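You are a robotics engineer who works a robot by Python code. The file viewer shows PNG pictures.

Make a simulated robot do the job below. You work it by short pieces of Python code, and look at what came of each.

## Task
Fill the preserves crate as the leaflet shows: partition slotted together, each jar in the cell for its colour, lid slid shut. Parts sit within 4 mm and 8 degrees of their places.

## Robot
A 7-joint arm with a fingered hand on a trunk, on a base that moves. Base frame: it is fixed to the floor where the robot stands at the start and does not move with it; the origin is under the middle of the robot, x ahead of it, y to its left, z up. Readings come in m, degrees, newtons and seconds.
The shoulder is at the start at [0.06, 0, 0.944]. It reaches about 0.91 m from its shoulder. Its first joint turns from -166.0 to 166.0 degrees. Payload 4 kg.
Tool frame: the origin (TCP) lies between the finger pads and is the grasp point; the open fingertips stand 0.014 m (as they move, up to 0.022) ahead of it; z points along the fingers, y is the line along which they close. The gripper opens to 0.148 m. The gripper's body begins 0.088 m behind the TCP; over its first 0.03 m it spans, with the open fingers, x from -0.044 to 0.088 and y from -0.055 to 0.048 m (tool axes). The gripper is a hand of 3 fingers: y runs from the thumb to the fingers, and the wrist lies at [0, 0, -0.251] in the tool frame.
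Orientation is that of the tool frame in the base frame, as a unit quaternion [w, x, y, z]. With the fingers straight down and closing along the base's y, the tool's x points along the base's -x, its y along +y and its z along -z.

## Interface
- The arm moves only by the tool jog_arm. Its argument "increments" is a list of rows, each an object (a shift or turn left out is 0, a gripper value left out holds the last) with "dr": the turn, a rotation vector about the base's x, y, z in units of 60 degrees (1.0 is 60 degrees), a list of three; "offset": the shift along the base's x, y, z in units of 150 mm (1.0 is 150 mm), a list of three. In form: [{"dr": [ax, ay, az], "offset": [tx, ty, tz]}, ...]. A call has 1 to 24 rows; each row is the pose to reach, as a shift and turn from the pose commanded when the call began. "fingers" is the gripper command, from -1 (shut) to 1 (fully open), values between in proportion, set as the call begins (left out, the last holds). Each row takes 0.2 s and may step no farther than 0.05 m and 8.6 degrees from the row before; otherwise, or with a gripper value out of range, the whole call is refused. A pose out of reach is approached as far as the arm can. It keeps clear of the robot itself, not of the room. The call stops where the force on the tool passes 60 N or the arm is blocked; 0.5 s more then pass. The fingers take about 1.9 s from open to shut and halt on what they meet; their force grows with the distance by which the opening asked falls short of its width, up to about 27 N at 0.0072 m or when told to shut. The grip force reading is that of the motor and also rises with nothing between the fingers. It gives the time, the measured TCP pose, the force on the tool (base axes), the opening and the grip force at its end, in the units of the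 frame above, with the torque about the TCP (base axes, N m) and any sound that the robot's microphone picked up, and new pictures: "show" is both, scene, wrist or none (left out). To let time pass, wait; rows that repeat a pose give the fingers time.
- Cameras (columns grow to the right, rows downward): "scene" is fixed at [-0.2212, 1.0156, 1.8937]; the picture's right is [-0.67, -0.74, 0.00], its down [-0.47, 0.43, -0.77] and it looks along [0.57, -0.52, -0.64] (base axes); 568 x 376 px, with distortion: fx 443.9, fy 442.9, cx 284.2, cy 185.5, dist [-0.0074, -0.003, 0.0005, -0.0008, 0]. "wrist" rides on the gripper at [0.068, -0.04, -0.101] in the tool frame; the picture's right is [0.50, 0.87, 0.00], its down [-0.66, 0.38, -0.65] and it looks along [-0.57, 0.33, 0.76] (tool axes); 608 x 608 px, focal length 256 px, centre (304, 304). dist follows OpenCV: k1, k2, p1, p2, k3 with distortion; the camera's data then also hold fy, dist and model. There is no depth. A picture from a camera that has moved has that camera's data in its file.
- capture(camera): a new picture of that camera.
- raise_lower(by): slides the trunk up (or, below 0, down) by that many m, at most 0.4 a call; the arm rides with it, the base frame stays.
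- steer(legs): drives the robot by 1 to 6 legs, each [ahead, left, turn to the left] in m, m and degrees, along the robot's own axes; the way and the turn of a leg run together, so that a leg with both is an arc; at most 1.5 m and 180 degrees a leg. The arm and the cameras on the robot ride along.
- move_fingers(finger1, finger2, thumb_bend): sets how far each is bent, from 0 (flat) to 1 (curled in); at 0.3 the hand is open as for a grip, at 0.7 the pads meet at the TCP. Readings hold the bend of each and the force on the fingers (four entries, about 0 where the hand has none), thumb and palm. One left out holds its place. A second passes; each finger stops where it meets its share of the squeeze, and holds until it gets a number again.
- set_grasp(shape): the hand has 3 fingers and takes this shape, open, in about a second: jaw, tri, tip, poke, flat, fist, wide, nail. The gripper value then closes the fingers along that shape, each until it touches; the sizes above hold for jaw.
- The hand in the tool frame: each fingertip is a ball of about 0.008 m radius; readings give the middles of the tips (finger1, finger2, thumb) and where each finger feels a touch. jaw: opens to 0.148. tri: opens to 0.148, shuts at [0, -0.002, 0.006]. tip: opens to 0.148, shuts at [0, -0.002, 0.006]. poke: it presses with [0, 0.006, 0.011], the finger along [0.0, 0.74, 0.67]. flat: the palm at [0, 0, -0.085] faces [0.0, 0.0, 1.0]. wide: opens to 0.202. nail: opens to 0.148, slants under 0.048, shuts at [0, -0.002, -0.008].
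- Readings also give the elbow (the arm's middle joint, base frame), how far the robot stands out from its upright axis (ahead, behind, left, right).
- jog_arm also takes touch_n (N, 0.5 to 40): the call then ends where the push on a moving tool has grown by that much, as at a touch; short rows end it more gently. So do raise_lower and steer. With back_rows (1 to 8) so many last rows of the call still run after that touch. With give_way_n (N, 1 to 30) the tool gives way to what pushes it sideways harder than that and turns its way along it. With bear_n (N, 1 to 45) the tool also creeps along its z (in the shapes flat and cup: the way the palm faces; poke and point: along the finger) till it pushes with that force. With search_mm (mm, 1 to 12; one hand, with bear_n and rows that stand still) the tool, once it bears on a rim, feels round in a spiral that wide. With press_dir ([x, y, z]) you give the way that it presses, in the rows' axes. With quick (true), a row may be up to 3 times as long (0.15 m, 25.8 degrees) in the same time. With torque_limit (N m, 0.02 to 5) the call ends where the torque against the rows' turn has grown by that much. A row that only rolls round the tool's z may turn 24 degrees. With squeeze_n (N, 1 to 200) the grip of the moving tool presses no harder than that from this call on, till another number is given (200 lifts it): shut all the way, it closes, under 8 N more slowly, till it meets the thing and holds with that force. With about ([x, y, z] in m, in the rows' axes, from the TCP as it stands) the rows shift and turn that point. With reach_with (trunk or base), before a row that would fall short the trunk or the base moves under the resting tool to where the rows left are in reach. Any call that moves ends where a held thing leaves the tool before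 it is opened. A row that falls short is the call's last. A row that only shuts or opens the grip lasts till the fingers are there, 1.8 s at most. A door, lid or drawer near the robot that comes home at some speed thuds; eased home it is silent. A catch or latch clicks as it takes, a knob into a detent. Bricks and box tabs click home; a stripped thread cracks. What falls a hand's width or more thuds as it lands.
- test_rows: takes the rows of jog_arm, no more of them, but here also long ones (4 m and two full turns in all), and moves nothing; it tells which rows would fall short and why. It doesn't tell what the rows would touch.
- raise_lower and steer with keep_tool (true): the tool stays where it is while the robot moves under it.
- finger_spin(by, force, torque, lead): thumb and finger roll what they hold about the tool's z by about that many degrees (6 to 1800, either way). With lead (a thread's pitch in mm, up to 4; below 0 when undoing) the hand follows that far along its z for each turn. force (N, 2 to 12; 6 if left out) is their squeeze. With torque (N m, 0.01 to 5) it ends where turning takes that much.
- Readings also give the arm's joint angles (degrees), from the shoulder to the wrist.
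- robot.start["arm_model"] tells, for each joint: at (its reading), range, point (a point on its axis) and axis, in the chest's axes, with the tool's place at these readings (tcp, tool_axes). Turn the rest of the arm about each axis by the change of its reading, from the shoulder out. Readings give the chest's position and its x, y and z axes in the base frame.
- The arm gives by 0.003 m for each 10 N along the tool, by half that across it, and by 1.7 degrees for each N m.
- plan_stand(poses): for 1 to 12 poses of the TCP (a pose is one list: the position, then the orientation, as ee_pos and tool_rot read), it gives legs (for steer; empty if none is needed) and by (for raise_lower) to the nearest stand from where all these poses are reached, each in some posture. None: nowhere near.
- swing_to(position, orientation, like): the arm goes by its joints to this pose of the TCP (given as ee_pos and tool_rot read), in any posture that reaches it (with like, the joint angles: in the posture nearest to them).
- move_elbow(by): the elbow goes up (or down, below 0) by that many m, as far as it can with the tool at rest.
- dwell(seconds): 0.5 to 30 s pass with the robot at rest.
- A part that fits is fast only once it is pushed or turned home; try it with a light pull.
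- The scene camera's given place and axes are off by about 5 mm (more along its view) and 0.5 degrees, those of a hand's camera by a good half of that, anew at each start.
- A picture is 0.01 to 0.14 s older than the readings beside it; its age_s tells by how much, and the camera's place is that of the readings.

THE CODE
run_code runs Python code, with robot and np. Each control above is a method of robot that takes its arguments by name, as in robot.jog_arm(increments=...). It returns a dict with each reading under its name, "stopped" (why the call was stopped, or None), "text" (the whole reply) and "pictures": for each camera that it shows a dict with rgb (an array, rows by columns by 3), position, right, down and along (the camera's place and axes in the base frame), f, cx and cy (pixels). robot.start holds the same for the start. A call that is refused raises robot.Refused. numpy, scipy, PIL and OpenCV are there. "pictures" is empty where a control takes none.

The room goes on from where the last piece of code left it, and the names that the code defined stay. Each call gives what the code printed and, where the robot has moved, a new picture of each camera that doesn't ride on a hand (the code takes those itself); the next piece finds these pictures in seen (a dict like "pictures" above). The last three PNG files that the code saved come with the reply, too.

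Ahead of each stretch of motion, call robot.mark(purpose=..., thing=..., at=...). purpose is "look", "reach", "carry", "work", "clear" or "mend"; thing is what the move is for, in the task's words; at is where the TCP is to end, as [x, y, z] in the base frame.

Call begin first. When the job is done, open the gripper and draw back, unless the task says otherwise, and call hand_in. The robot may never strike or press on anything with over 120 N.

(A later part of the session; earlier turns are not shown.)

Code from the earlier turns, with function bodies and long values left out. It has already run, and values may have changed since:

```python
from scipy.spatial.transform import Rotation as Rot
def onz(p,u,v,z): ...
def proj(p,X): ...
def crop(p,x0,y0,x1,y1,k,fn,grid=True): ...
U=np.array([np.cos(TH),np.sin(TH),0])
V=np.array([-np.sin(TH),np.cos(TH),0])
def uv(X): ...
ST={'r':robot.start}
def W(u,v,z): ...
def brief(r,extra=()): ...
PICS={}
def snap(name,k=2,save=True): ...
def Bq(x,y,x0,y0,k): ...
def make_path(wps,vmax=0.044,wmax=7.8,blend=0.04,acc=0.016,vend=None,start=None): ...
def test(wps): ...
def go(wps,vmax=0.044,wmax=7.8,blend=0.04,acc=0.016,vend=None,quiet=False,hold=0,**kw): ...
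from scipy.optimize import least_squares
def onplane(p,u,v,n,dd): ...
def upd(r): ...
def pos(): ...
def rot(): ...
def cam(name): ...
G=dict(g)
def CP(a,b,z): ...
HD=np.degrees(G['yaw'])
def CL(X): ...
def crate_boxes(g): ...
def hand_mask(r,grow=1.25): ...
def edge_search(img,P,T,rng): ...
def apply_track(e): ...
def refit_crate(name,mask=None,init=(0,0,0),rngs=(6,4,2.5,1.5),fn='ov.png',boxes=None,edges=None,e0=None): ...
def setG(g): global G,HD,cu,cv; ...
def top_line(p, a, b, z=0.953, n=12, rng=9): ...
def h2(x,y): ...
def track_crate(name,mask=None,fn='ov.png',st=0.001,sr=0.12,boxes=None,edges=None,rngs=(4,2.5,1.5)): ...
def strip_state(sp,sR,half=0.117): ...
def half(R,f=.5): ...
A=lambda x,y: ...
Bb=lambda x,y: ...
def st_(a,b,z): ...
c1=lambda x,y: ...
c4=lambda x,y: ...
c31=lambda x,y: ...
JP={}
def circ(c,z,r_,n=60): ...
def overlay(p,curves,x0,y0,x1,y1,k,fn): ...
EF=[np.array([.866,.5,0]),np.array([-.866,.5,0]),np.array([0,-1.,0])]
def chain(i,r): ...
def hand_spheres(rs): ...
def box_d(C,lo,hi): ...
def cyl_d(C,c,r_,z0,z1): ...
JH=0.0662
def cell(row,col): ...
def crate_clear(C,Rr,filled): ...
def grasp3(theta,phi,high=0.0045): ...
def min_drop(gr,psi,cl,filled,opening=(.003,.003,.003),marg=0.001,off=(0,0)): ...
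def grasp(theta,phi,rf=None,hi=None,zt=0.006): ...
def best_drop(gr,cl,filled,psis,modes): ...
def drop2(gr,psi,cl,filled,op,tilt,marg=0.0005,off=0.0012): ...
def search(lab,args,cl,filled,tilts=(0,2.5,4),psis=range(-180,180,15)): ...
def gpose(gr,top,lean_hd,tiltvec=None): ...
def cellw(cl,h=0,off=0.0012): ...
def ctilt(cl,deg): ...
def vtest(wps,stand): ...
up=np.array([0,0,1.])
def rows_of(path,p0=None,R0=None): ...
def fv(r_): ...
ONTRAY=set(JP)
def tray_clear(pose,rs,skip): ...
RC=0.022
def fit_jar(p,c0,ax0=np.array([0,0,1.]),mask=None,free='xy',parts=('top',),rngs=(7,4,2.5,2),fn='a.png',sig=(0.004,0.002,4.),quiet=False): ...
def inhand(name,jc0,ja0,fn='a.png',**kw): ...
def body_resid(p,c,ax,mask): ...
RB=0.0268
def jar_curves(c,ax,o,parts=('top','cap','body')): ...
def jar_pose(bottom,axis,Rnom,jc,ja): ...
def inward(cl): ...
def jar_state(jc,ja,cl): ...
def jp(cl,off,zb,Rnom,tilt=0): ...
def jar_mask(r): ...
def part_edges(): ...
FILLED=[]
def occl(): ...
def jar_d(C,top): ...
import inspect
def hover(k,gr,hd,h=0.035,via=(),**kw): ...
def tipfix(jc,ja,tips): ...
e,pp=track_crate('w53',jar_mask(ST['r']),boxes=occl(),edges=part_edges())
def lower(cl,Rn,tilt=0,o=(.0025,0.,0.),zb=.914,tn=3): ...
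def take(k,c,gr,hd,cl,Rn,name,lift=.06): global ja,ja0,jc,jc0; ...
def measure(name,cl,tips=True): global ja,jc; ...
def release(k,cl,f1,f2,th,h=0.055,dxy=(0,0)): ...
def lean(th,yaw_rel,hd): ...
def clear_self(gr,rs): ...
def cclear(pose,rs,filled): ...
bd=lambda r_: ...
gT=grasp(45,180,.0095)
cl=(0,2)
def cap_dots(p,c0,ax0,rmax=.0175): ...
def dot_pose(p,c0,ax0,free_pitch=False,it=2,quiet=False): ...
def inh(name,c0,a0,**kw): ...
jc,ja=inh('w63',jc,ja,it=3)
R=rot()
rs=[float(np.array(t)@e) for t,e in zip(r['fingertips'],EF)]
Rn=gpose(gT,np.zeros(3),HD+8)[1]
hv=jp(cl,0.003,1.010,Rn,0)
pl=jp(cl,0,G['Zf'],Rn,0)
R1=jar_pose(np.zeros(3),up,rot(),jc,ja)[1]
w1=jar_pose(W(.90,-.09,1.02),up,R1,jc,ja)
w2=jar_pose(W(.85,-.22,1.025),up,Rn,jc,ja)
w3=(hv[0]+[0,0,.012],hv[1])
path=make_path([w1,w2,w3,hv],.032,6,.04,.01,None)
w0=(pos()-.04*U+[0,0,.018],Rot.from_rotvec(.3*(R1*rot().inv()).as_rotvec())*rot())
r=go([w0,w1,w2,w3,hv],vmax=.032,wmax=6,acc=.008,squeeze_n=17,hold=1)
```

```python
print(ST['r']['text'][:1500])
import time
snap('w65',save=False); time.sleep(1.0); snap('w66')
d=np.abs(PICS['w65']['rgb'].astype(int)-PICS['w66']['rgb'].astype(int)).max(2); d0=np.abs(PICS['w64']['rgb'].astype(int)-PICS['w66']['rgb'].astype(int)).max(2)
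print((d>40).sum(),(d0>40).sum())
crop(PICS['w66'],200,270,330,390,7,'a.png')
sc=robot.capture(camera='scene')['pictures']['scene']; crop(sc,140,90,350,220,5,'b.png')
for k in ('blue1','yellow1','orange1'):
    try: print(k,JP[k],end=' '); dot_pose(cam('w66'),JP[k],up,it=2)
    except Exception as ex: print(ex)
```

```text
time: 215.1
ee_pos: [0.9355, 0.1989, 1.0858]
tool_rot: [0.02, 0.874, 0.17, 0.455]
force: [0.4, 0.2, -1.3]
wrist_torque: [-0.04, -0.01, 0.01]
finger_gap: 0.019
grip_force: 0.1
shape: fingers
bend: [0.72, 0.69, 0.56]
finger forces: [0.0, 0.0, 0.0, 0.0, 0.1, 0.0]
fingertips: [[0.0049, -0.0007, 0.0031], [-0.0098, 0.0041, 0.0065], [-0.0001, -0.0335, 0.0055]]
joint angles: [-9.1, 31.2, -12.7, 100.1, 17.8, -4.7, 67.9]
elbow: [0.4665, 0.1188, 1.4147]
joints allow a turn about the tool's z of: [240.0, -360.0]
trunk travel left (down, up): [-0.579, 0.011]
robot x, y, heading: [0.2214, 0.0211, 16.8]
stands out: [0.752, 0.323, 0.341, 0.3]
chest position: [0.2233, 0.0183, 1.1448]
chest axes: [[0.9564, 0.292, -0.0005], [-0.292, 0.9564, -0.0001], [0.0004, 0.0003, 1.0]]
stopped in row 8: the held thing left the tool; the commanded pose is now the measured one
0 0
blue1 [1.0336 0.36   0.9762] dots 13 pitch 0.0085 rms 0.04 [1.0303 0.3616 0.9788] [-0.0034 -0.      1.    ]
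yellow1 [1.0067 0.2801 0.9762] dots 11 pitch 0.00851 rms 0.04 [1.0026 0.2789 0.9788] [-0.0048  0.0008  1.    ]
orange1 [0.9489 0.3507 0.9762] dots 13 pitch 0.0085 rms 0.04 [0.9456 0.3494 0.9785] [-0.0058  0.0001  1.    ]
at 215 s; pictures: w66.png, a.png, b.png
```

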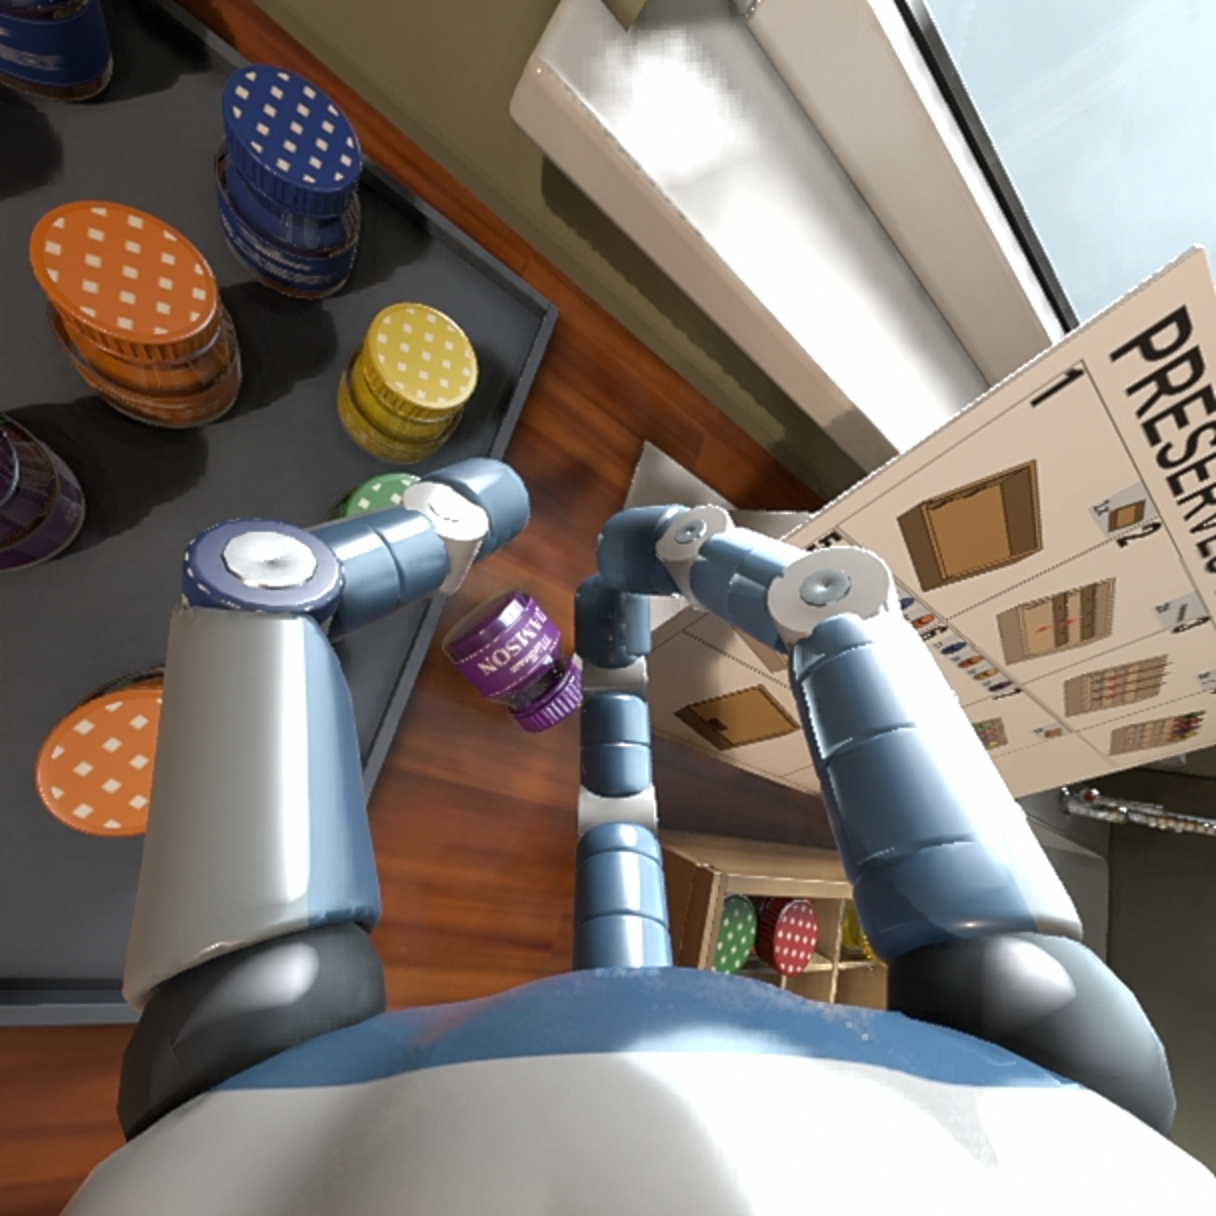

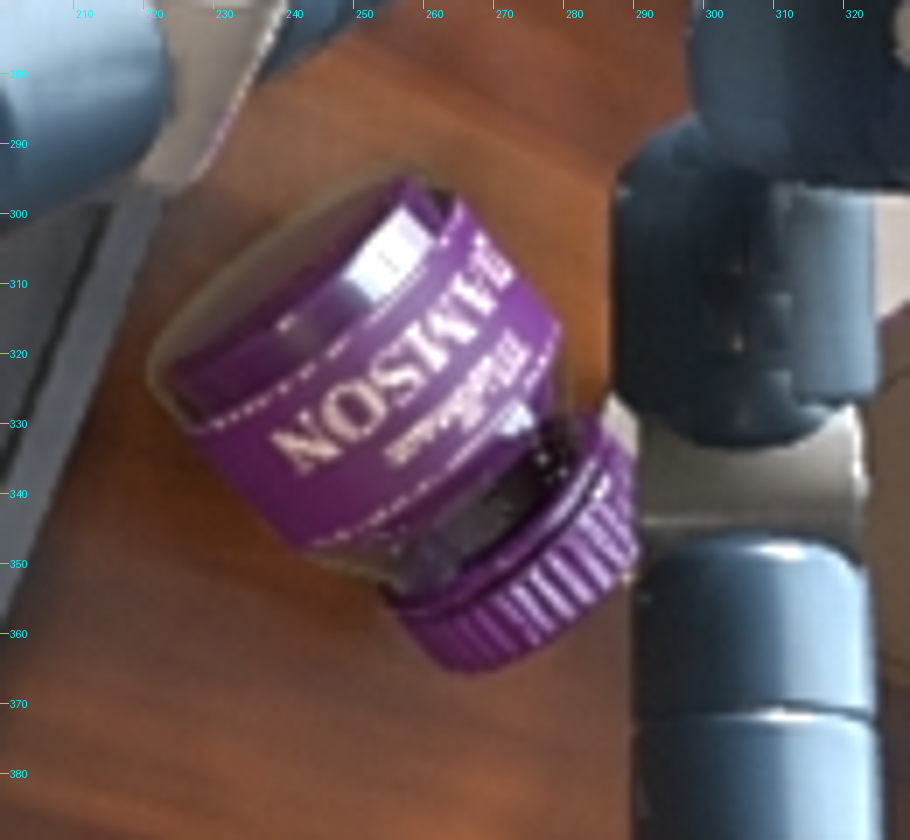

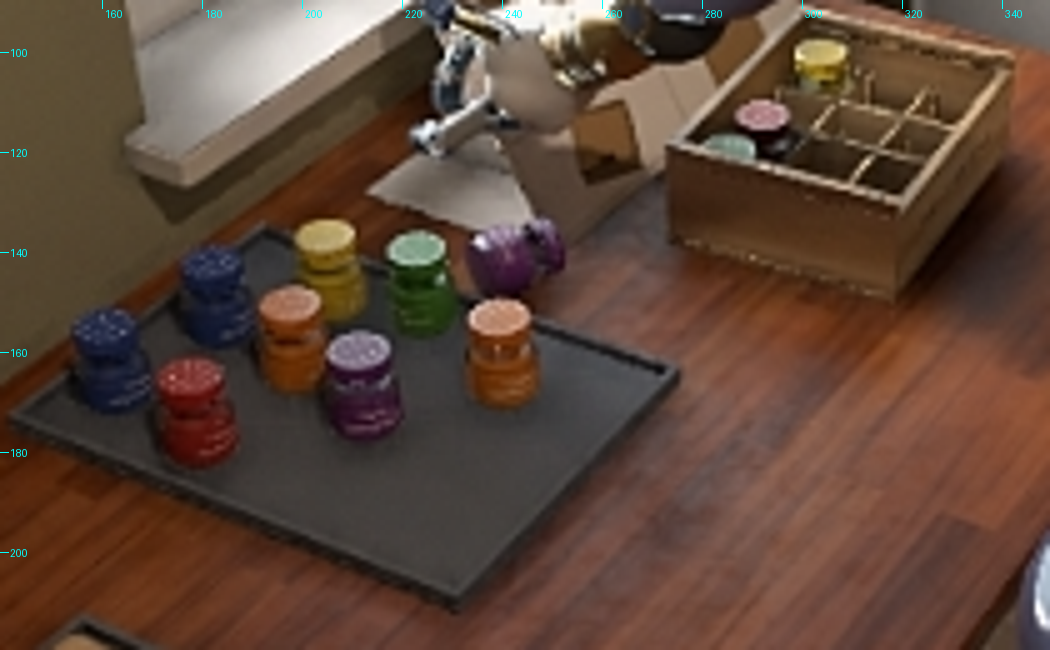

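```python
print(RC,RB,JH)
p=cam('w66')
zc=.904+.0265
pb=onz(p,*Bq(290,285,200,270,7),zc); pc=onz(p,*Bq(545,595,200,270,7),zc); print(uv(pb),uv(pc),np.linalg.norm(pc-pb))
d=(pc-pb)/np.linalg.norm(pc-pb); print('heading',np.degrees(np.arctan2(d[1],d[0])))
overlay(p,[jar_curves(pb+d*JH,d,np.array(p['position']))[0]],200,270,330,390,7,'a.png')
for nm,px,z in (('leaflet BL',(575,672),.904),('foot tip',(645,440),.904),('leaflet bottom',(800,790),.904),('tray rim far',(553,308),.916),('tray rim near',(368,805),.916)):
    print(nm,uv(onz(p,*h2(*px),z)))
print('crate corners',[uv(CP(a,b,1)) for a,b in ((G['Ao'],G['Bo']),(-G['Ao'],G['Bo']))])
```

```text
0.022 0.0268 0.0662
[ 0.955  -0.1116] [ 0.9242 -0.1691] 0.06527498931447648
heading -100.83782526631103
leaflet BL [ 0.9521 -0.1885]
foot tip [ 1.1281 -0.1858]
leaflet bottom [ 0.9285 -0.438 ]
tray rim far [ 1.1583 -0.0874]
tray rim near [ 0.8543 -0.0952]
crate corners [array([ 0.8744, -0.2455]), array([ 0.6797, -0.2595])]
at 215 s; pictures: a.png
```

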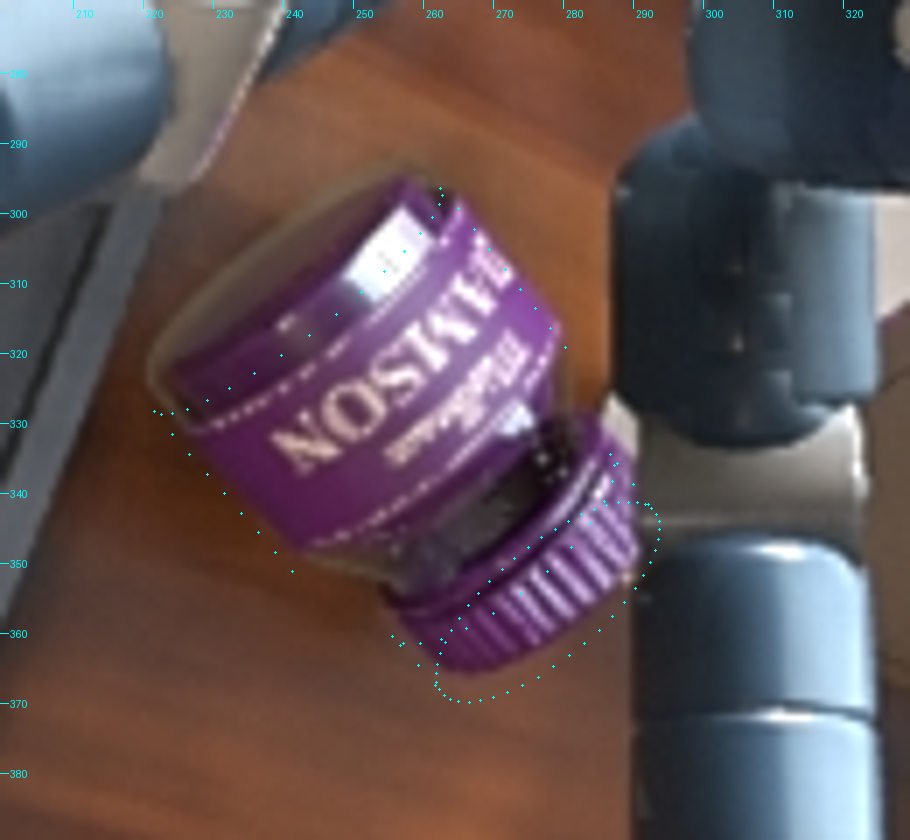

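```python
def lying_fit(p,base0,hd0,fn='a.png'):
    img=p['rgb'].astype(float); o=np.array(p['position']); mask=hand_mask(p['r'],0.9)
    def curves(x):
        d=np.array([np.cos(x[2]),np.sin(x[2]),0]); b=np.array([x[0],x[1],zc+x[3]]); c=b+JH*d
        X,T,ID=jar_curves(c,d,o,('top','cap','body')); 
        keep=((ID==0)&(((X-c)@(o-c))>0.3*RC*np.linalg.norm(np.cross(o-c,d))))|(ID==1)|(ID==3)
        return X[keep],T[keep],c,d
    x=np.array([base0[0],base0[1],hd0,0.])
    for rng in (5,3,2):
        X,T,_,_=curves(x); P=proj(p,X); Tt=proj(p,X+T*1e-4)-P; Tt/=np.linalg.norm(Tt,axis=1)[:,None]; Pi=P.astype(int); ok=mask[Pi[:,1],Pi[:,0]]==0
        Q,N,s_=edge_search(img,P[ok],Tt[ok],rng); n=len(X)
        def f(x):
            X_=curves(x)[0]
            if len(X_)!=n: return np.ones(ok.sum()+1)*9
            return np.r_[((proj(p,X_[ok])-Q)*N).sum(1),x[3]/.0007]
        x=least_squares(f,x,loss='cauchy',f_scale=.7,x_scale=[1e-3,1e-3,.02,1e-3]).x
    _,_,c,d=curves(x); return c,d
c_,d_=lying_fit(p,pb-.0045*d,np.radians(-101))
print(uv(c_),uv(c_-JH*d_),c_[2],np.degrees(np.arctan2(d_[1],d_[0])))
overlay(p,[jar_curves(c_,d_,np.array(p['position']))[0]],200,270,330,390,7,'a.png')
def body_grasp(c,d,al,be,rf=.009,h=.024,side=1):
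    """T pinch across a lying jar's body; side=+1: tool x toward the cap"""
    l=np.cross(up,d); z=-np.cos(np.radians(al))*up-np.sin(np.radians(al))*d; x=side*(np.cos(np.radians(al))*d-np.sin(np.radians(al))*up); y=np.cross(z,x)
    R=Rot.from_rotvec(d*np.radians(be))*Rot.from_matrix(np.c_[x,y,z])
    RR=.0265+.0056; yf=np.sqrt(RR**2-(.866*rf*np.sin(np.radians(al)))**2); yc=.5*rf-yf
    ctr=c-(JH-h)*d; return (ctr-R.apply([0,yc,.006]),R),[rf,rf,RR-yc]
for al in (25,30,35):
  for be in (-10,0,10):
    pk,rs=body_grasp(c_,d_,al,be); Rh=pk[1]
    yaw_pk=np.degrees(np.arctan2(*(-Rh.apply([0,1,0]))[[1,0]]))+90
    hvp=(pk[0]+[0,0,.05],Rh); P1=W(.86,-.08,1.08)
    plus=[(P1,lean(25,150,17)),(P1,lean(5,100,17)),hvp,pk]
    minus=[(P1,lean(25,-110,17)),(P1,lean(5,-30,17)),(P1,lean(5,30,17)),hvp,pk]
    print(al,be,round(yaw_pk),'wrist',uv(pk[0]+Rh.apply([0,0,-.251])),'\n  plus:',test(plus).split('fingertips')[0].strip()[:130],'\n  minus:',test(minus).split('fingertips')[0].strip()[:130])
print(robot.start['arm_model'])
```

```text
[ 0.9278 -0.1678] [ 0.9577 -0.1088] 0.9303026594871256 -99.4904632276512
25 -10 81 wrist [ 0.9097 -0.2331] 
  plus: every row is in reach 
  minus: every row is in reach
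25 0 81 wrist [ 0.8733 -0.2147] 
  plus: every row is in reach 
  minus: every row is in reach
25 10 81 wrist [ 0.8376 -0.1966] 
  plus: every row is in reach 
  minus: every row is in reach
30 -10 81 wrist [ 0.8992 -0.2501] 
  plus: every row is in reach 
  minus: every row is in reach
30 0 81 wrist [ 0.8643 -0.2324] 
  plus: every row is in reach 
  minus: every row is in reach
30 10 81 wrist [ 0.8302 -0.2151] 
  plus: every row is in reach 
  minus: every row is in reach
35 -10 81 wrist [ 0.8888 -0.266 ] 
  plus: every row is in reach 
  minus: every row is in reach
35 0 81 wrist [ 0.8559 -0.2493] 
  plus: every row is in reach 
  minus: every row is in reach
35 10 81 wrist [ 0.8236 -0.233 ] 
  plus: every row is in reach 
  minus: every row is in reach
{'at': [18.53, 4.26, -1.58, 60.41, 0.13, 115.16, -110.05], 'range': [[-164.0, 164.0], [-84.0, 118.0], [-147.0, 147.0], [2.0, 147.0], [-164.0, 164.0], [-115.0, 115.0], [-172.0, 172.0]], 'point': [[0.06, 0.0, -0.1617], [0.06, 0.0, 0.0002], [0.0671, -0.0024, 0.1009], [0.1178, -0.0205, 0.3332], [0.1911, -0.0472, 0.4104], [0.3778, -0.1153, 0.5045], [0.378, -0.1154, 0.4345]], 'axis': [[0.0, 0.0, -1.0], [0.3178, 0.9481, 0.0], [0.0703, -0.0236, 0.9972], [0.3438, 0.9391, -0.002], [0.849, -0.3099, 0.4279], [0.3429, 0.9394, 0.0], [0.0028, -0.0011, -1.0]], 'slides': [False, False, False, False, False, False, False], 'tcp': [0.3785, -0.1156, 0.2539], 'tool_axes': [[-1.0, 0.0, -0.0028], [0.0, 1.0, -0.0011], [0.0028, -0.0011, -1.0]]}
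at 215 s; pictures: scene, a.png
```

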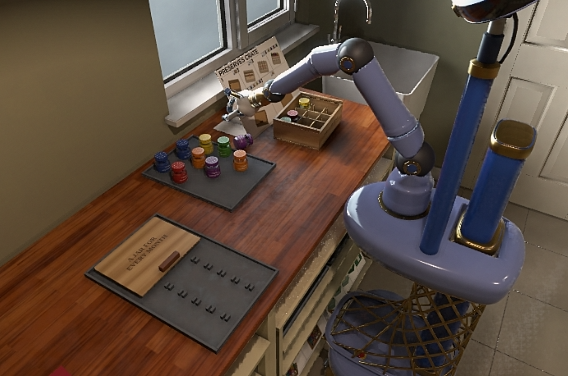

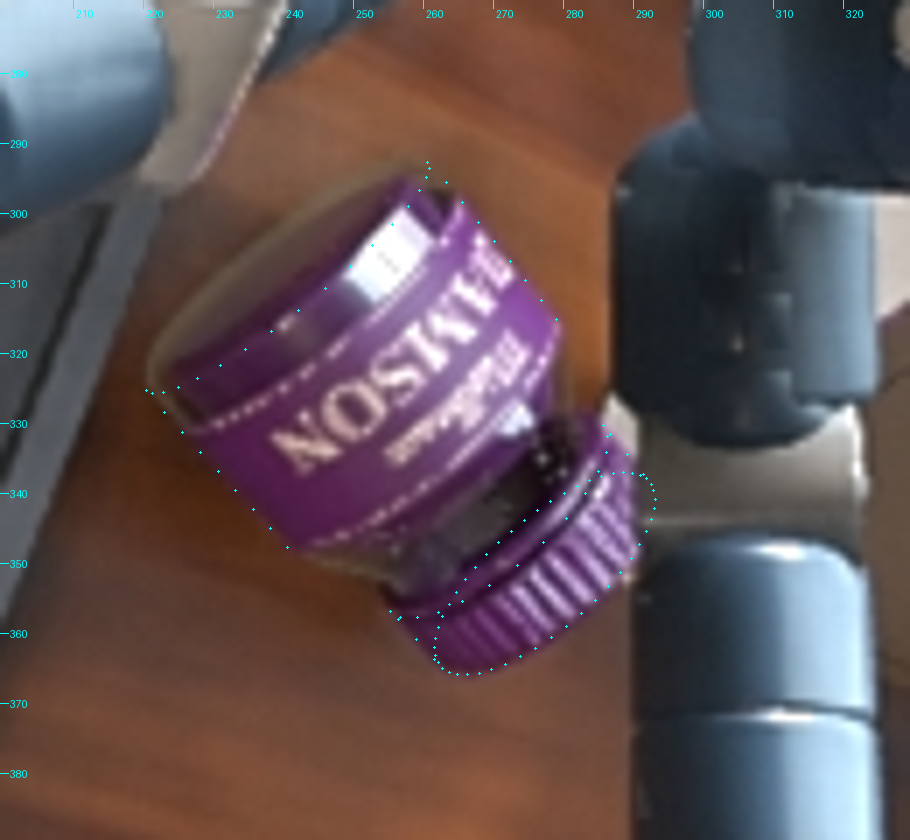

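```python
LEAF0=W(.9521,-.1885,.904); le=W(.9285,-.438,.904)-LEAF0; le/=np.linalg.norm(le)
# lean of the leaflet from its left edge in w66
ln=np.cross(le,up); ln=ln if ln@U>0 else -ln
Xt=onplane(p,*h2(1198,247),LEAF0,le) if len(inspect.signature(onplane).parameters)==5 else None
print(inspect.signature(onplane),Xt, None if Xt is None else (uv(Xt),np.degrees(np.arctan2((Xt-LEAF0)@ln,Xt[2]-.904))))
def leaf_d(C,lean_=np.radians(25)):
    lu=np.cos(lean_)*up+np.sin(lean_)*ln; D=C-LEAF0; a=np.clip(D@le,0,.42); b=np.clip(D@lu,0,.32); return np.linalg.norm(D-np.outer(a,le)-np.outer(b,lu),axis=1)
def room(pose,rs,floor=.904,skip='purple1'):
    C,Rr=hand_spheres(rs); C=np.r_[C,[[0,0,-.18],[0,0,-.23]]]; Rr=np.r_[Rr,.05,.055]; C=pose[0]+pose[1].apply(C); Cl=np.array([CL(x) for x in C])
    cr=np.min([box_d(Cl,lo,hi) for lo,hi in crate_boxes(G)],axis=0)-Rr
    rim=np.hypot(C@V+.090,np.maximum(C[:,2]-.916,0))-Rr-.004
    jr=np.min([jar_d(C,JP[k])-Rr for k in ONTRAY if k!=skip],axis=0)
    f=lambda a:(round(float(a.min())*1000,1),int(a.argmin()))
    return dict(crate=f(cr),leaf=f(leaf_d(C)-Rr),rim=f(rim),jar=f(jr),floor=f(C[:,2]-Rr-floor))
for al in (25,30,35):
  for be in (-6,0,6):
    pk,rs=body_grasp(c_,d_,al,be); op=[.009,.009,rs[2]+.011]; sh_=pk[1].apply([0,.005,0])
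    print(al,be,np.round(rs,4),room((pk[0]+sh_,pk[1]),op))
    jcT=pk[1].inv().apply(c_-pk[0]); jaT=pk[1].inv().apply(d_)
    dn=jar_pose(W(.81,.06,.91),up,lean(90-al,180,10),jcT,jaT); print('      set down',room(dn,rs,.91))
```

```text
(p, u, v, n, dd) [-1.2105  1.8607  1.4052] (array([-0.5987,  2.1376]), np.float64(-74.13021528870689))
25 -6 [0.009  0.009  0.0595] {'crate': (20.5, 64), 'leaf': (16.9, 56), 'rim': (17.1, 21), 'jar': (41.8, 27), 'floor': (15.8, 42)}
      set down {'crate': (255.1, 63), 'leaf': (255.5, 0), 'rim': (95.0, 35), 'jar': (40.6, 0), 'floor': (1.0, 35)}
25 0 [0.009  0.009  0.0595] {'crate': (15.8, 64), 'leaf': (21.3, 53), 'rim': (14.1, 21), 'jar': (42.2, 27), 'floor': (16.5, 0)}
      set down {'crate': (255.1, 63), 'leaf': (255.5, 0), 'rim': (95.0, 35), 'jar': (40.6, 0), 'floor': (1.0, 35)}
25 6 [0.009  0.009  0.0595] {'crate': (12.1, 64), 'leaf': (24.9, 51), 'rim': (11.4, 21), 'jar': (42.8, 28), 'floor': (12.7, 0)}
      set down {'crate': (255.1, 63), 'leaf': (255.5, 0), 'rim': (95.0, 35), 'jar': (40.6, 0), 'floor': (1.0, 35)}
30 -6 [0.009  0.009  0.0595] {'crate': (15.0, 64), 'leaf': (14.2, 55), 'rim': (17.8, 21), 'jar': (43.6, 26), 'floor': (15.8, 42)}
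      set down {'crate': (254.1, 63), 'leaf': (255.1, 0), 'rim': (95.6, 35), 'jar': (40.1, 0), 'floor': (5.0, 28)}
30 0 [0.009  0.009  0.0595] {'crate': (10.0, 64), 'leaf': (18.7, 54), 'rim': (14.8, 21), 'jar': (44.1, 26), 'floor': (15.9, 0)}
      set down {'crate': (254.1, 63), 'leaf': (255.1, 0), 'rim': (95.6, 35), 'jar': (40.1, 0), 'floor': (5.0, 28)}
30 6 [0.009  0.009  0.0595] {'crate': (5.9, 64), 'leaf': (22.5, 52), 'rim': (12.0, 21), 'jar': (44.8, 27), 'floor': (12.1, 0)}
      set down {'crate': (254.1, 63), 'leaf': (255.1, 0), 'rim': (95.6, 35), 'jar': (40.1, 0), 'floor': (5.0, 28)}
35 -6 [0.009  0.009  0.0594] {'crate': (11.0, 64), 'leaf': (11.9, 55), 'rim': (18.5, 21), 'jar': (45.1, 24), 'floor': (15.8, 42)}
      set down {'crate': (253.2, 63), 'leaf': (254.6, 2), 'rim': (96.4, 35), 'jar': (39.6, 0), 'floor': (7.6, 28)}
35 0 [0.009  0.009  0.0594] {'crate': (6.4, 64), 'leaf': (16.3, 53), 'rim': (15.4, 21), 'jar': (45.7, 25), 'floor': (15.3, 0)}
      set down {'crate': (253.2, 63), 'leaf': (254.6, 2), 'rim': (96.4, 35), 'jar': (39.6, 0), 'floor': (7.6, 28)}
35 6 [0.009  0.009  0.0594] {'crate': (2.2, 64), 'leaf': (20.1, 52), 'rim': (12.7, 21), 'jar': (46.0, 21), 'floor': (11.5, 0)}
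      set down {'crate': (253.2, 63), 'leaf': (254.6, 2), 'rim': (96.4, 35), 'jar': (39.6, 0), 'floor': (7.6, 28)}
at 215 s; pictures: none, as the robot has not moved
```

```python
Xt=onplane(p,*h2(1198,247),le,LEAF0@le); print(uv(Xt),Xt[2],np.degrees(np.arctan2((Xt-LEAF0)@ln,Xt[2]-.904)))
AL,BE=30,-3
pk,rs=body_grasp(c_,d_,AL,BE); op=[.009,.009,rs[2]+.011]; yv=pk[1].apply([0,1.,0])
hvp=(pk[0]+.005*yv+[0,0,.065],pk[1])
print(np.degrees((pk[1]*rot().inv()).magnitude()))
wps=[(W(.90,-.09,1.06),lean(15,115,17)),hvp]
path=make_path(wps,.044,7.8,.04,.016,None); print(len(path))
for q_ in path[::2]+path[-1:]: print(uv(q_[0]),round(q_[0][2],3),room(q_,op))
print(test(path[-24:]).split('fingertips')[0]); print(test(path[1::2]+[hvp,pk]).split('fingertips')[0])
```

```text
[ 1.1031 -0.2028] 1.1677805042047718 29.89864243542389
141.93969009239305
21
[ 0.9505 -0.0897] 1.085 {'crate': (153.0, 35), 'leaf': (116.8, 0), 'rim': (149.0, 28), 'jar': (88.1, 42), 'floor': (159.2, 42)}
[ 0.9424 -0.0897] 1.081 {'crate': (159.0, 34), 'leaf': (118.5, 0), 'rim': (145.0, 21), 'jar': (91.8, 42), 'floor': (160.9, 21)}
[ 0.9325 -0.0898] 1.076 {'crate': (163.4, 28), 'leaf': (121.3, 0), 'rim': (139.7, 21), 'jar': (91.1, 21), 'floor': (155.7, 21)}
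[ 0.9226 -0.0899] 1.071 {'crate': (162.1, 7), 'leaf': (125.0, 3), 'rim': (135.0, 21), 'jar': (90.1, 21), 'floor': (151.0, 21)}
[ 0.9127 -0.0899] 1.066 {'crate': (152.0, 7), 'leaf': (129.3, 6), 'rim': (130.7, 21), 'jar': (90.5, 21), 'floor': (146.7, 21)}
[ 0.9031 -0.0901] 1.061 {'crate': (143.2, 8), 'leaf': (132.4, 64), 'rim': (126.7, 21), 'jar': (88.4, 21), 'floor': (142.7, 21)}
[ 0.903  -0.0949] 1.05 {'crate': (128.1, 13), 'leaf': (111.9, 64), 'rim': (116.7, 21), 'jar': (77.5, 42), 'floor': (132.4, 0)}
[ 0.9071 -0.1019] 1.036 {'crate': (109.8, 14), 'leaf': (95.1, 46), 'rim': (102.7, 0), 'jar': (64.2, 42), 'floor': (117.2, 0)}
[ 0.9112 -0.1088] 1.022 {'crate': (94.8, 14), 'leaf': (67.3, 49), 'rim': (89.2, 0), 'jar': (58.5, 42), 'floor': (102.4, 0)}
[ 0.9153 -0.1156] 1.008 {'crate': (65.8, 64), 'leaf': (42.5, 49), 'rim': (77.0, 0), 'jar': (57.5, 21), 'floor': (88.4, 0)}
[ 0.9169 -0.1184] 1.002 {'crate': (50.8, 64), 'leaf': (33.4, 49), 'rim': (72.3, 0), 'jar': (55.3, 21), 'floor': (82.8, 42)}
[ 0.9169 -0.1184] 1.002 {'crate': (50.8, 64), 'leaf': (33.4, 49), 'rim': (72.3, 0), 'jar': (55.3, 21), 'floor': (82.8, 42)}
every row is in reach

every row is in reach
at 215 s; pictures: scene
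```

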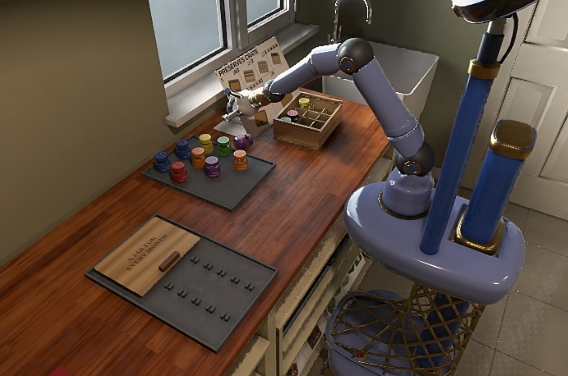

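```python
robot.mark(purpose='mend',thing='purple jar',at=[float(a) for a in pk[0]])
r=upd(robot.move_fingers(finger1=.695,finger2=.695,thumb_bend=bd(op[2])))
r=go(wps,hold=1,squeeze_n=25); print(r['fingertips'],r['bend'])
snap('w67')
p=cam('w67')
try:
    c2,d2=dot_pose(p,c_,d_,it=3); print(uv(c2),np.degrees(np.arctan2(d2[1],d2[0])))
except Exception as ex: print(ex); c2,d2=c_,d_
X=jar_curves(c2,d2,np.array(p['position']))[0]; P=proj(p,X); lo=(P.min(0)-20).astype(int); hi=(P.max(0)+20).astype(int); overlay(p,[X],lo[0],lo[1],hi[0],hi[1],7,'a.png')
```

```text
t 221.3 stop None pos [0.909, 0.1619, 1.0021] uv [ 0.9158 -0.1173] q [0.182, -0.618, 0.741, 0.19] F [-0.6, 0.0, -0.2] T [-0.01, -0.01, 0.0] gap 0.0625 grip 0.0 j [2.6, 61.8, -35.3, 52.1, 62.4, 81.1, 169.8]
  err mm [-1.0632  0.2715 -0.3868]
[[0.0088, 0.0043, 0.0063], [-0.0088, 0.0044, 0.0066], [0.0001, -0.0726, 0.0065]] [0.7, 0.69, 0.38]
dots 13 pitch 0.0085 rms 0.07 [0.9386 0.1167 0.9285] [-0.1606 -0.987  -0.0003]
[ 0.9306 -0.1693] -99.24165352869508
at 221 s; pictures: scene, w67.png, a.png
```

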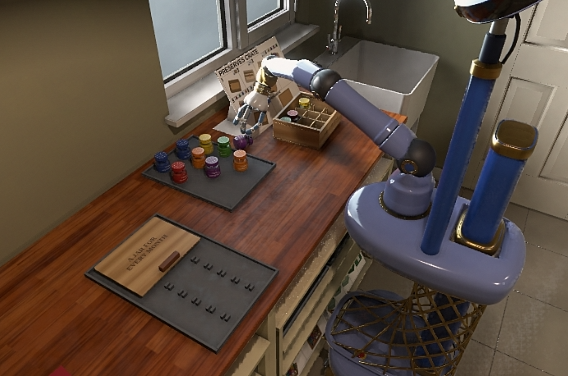

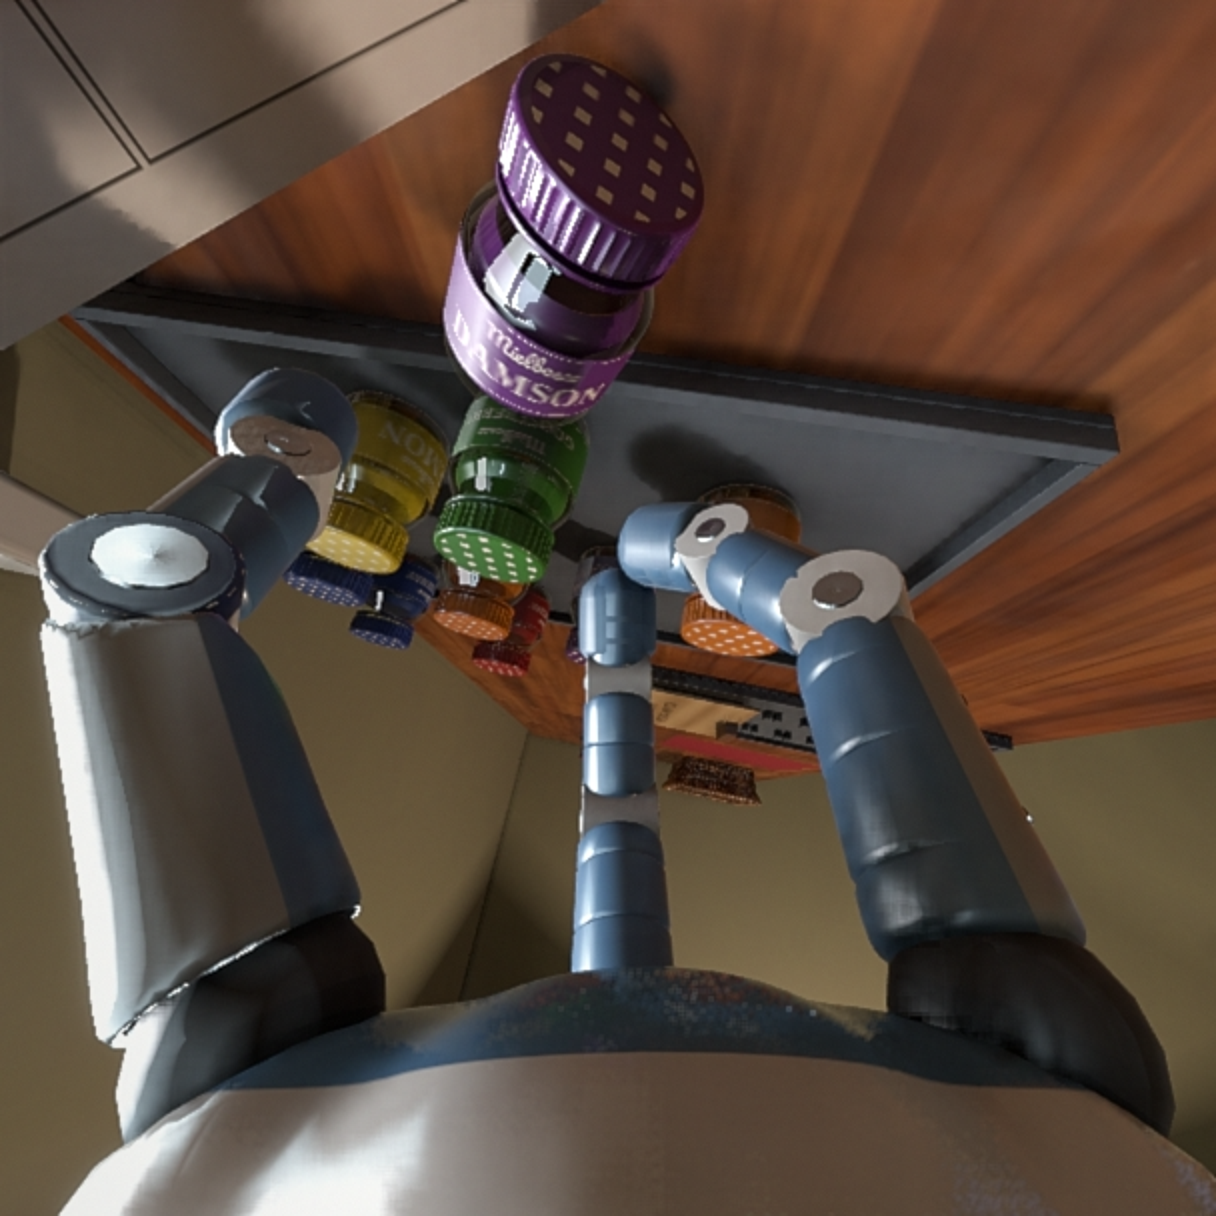

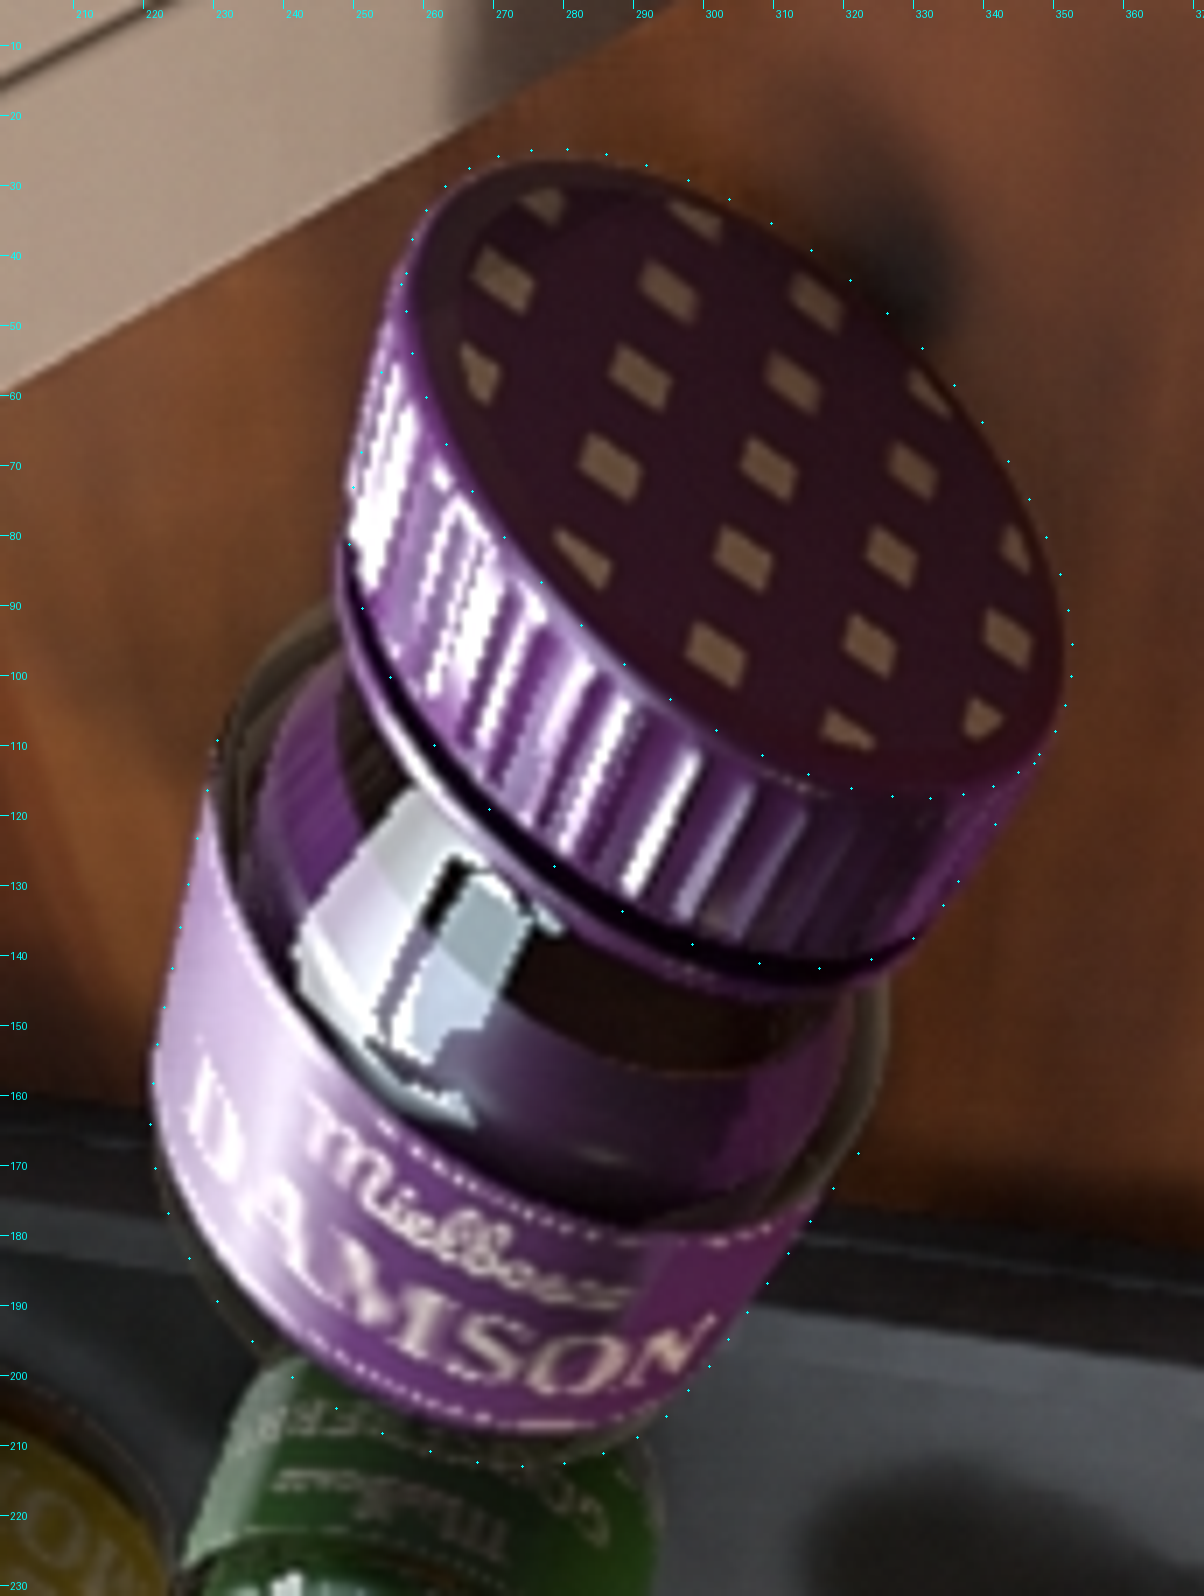

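```python
d2=d2*[1,1,0]; d2/=np.linalg.norm(d2); c2=np.r_[c2[:2],.9292]
pk,rs=body_grasp(c2,d2,AL,BE); yv=pk[1].apply([0,1.,0])
wps=[(pk[0]+.005*yv+[0,0,.012],pk[1]),(pk[0]+.0005*yv,pk[1])]
print([room(w,[.009,.009,.072]) for w in wps])
r=go(wps,vmax=.016,acc=.005,blend=.008)
if not r['stopped']:
    r=upd(robot.move_fingers(thumb_bend=.462)); brief(r); print(r['fingertips'],r['bend'],r['finger forces'],r['touch'])
    t,R=ST['best']; jc0=R.inv().apply(c2-t); ja0=R.inv().apply(d2); print(jc0,ja0)
    snap('w68')
    jc,ja=inh('w68',jc0,ja0,it=3)
```

```text
[{'crate': (16.1, 64), 'leaf': (16.4, 54), 'rim': (26.0, 21), 'jar': (44.2, 23), 'floor': (28.6, 42)}, {'crate': (18.6, 64), 'leaf': (9.8, 55), 'rim': (17.8, 21), 'jar': (41.2, 26), 'floor': (16.4, 42)}]
t 223.1 stop None pos [0.9177, 0.1609, 0.936] uv [ 0.9238 -0.1209] q [0.183, -0.62, 0.741, 0.184] F [-0.9, 2.0, 1.3] T [0.01, -0.04, 0.01] gap 0.0712 grip 0.7 j [3.8, 67.9, -33.0, 50.9, 63.6, 75.9, 166.7]
  err mm [-0.0609  0.7838  0.886 ]
t 225.1 stop None pos [0.9191, 0.159, 0.936] uv [ 0.9246 -0.1231] q [0.182, -0.619, 0.741, 0.186] F [-0.5, 0.6, -0.7] T [0.01, 0.09, 0.07] gap 0.0476 grip 13.5 j [4.0, 68.1, -33.0, 50.5, 63.6, 76.2, 166.9]
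[[0.0085, 0.0067, 0.0061], [-0.009, 0.0054, 0.0057], [0.0009, -0.0548, 0.0044]] [0.69, 0.68, 0.45] [7.3, 5.6, 0.0, 0.0, 13.9, 0.0] [[0.0092, 0.0012, 0.0048], [-0.0076, 0.0, 0.0083], [0.0005, -0.0499, 0.0041]]
[ 0.0364 -0.0274 -0.0144] [ 0.8652 -0.0038 -0.5014]
dots 8 pitch 0.00849 rms 0.07 [ 0.0355 -0.0312 -0.02  ] [ 0.84    0.0384 -0.5413]
   tips below top [35.4 49.9 43.2] radial [40.  38.7 22. ]
at 225 s; pictures: scene, w68.png
```

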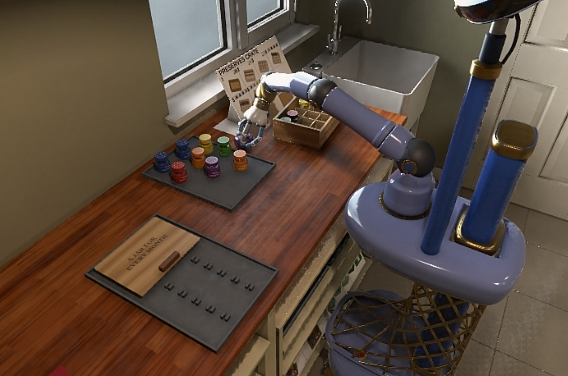

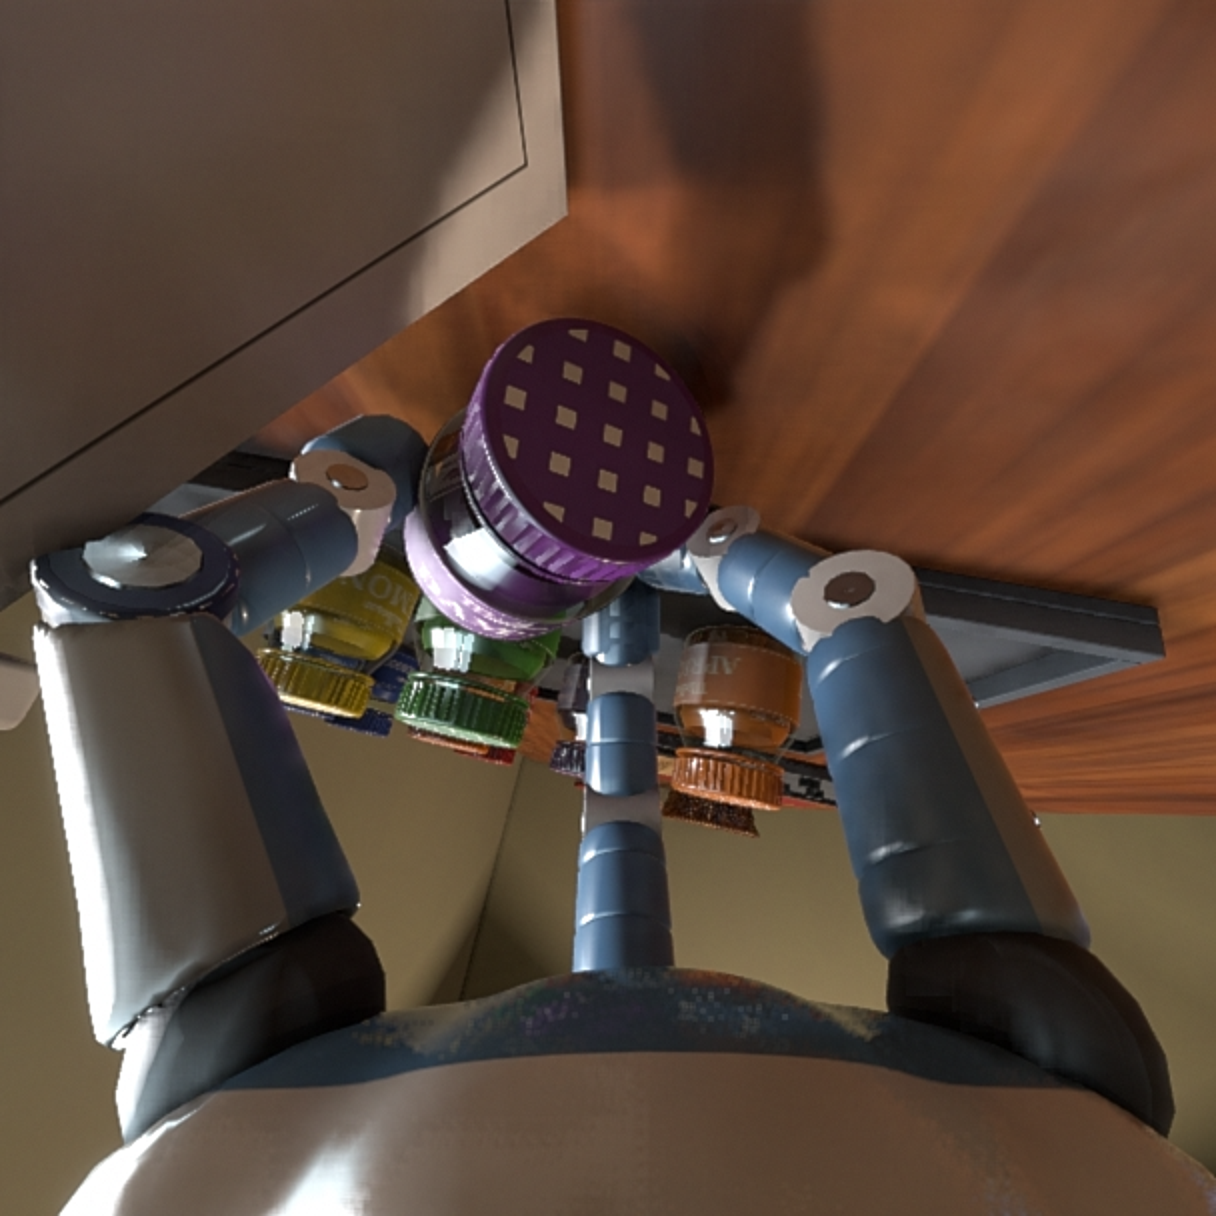

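```python
jc,ja=inh('w68',[.0364,-.0235,-.0144],ja,it=3)
p0=pos()
r=go([(p0+[0,0,.03]-.003*U,None)],vmax=.015,acc=.005,vend=.012); print(r['fingertips'],r['bend'],r['finger forces'])
snap('w69',k=1)
jc,ja=inh('w69',jc,ja,it=3)
rs=[.0095,.0095,.055]
for hd_ in (10,-10,-30):
    dn=jar_pose(W(.815,.06,.911),up,lean(60,180,hd_),jc,ja); print(hd_,np.degrees((dn[1]*rot().inv()).magnitude()),room(dn,rs,.91))
    Rm=Rot.from_rotvec(.35*(dn[1]*rot().inv()).as_rotvec())*rot(); Rm2=Rot.from_rotvec(.8*(dn[1]*rot().inv()).as_rotvec())*rot()
    wps=[(W(.89,-.125,1.02),None),(W(.80,-.07,1.04),Rm),(W(.785,.04,1.01),Rm2),(dn[0]+[0,0,.025],dn[1]),dn]
    path=make_path(wps,.035,6,.03,.01,None); print(len(path),test(path[1::2]+[dn]).split('fingertips')[0].strip()[:200])
```

```text
dots 13 pitch 0.0085 rms 0.07 [ 0.0362 -0.0229 -0.0187] [ 0.8409  0.0399 -0.5397]
   tips below top [35.5 50.  43.4] radial [31.6 30.6 30.2]
t 226.4 stop None pos [0.915, 0.1584, 0.9648] uv [ 0.9205 -0.1225] q [0.183, -0.619, 0.741, 0.186] F [-0.4, -0.4, -1.6] T [0.02, 0.04, 0.06] gap 0.0476 grip 13.5 j [3.7, 64.9, -33.5, 51.4, 62.4, 78.1, 168.1]
  err mm [-0.4893 -0.2271  0.1586]
[[0.0085, 0.0067, 0.0061], [-0.009, 0.0054, 0.0057], [0.0009, -0.0548, 0.0044]] [0.69, 0.68, 0.45] [7.3, 5.4, 0.0, 0.1, 13.0, 0.1]
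dots 13 pitch 0.00849 rms 0.08 [ 0.0361 -0.0229 -0.0186] [ 0.8394  0.0406 -0.542 ]
   tips below top [35.4 49.9 43.3] radial [31.6 30.6 30.1]
10 133.8511279158651 {'crate': (258.4, 63), 'leaf': (253.6, 0), 'rim': (98.2, 35), 'jar': (35.9, 0), 'floor': (7.1, 28)}
28 every row is in reach
-10 121.08133246092456 {'crate': (269.9, 7), 'leaf': (260.0, 0), 'rim': (113.7, 1), 'jar': (44.8, 0), 'floor': (7.1, 28)}
26 every row is in reach
-30 109.5566441686082 {'crate': (279.2, 7), 'leaf': (268.9, 0), 'rim': (118.2, 0), 'jar': (55.0, 0), 'floor': (7.1, 28)}
24 every row is in reach
at 226 s; pictures: scene, w69.png
```

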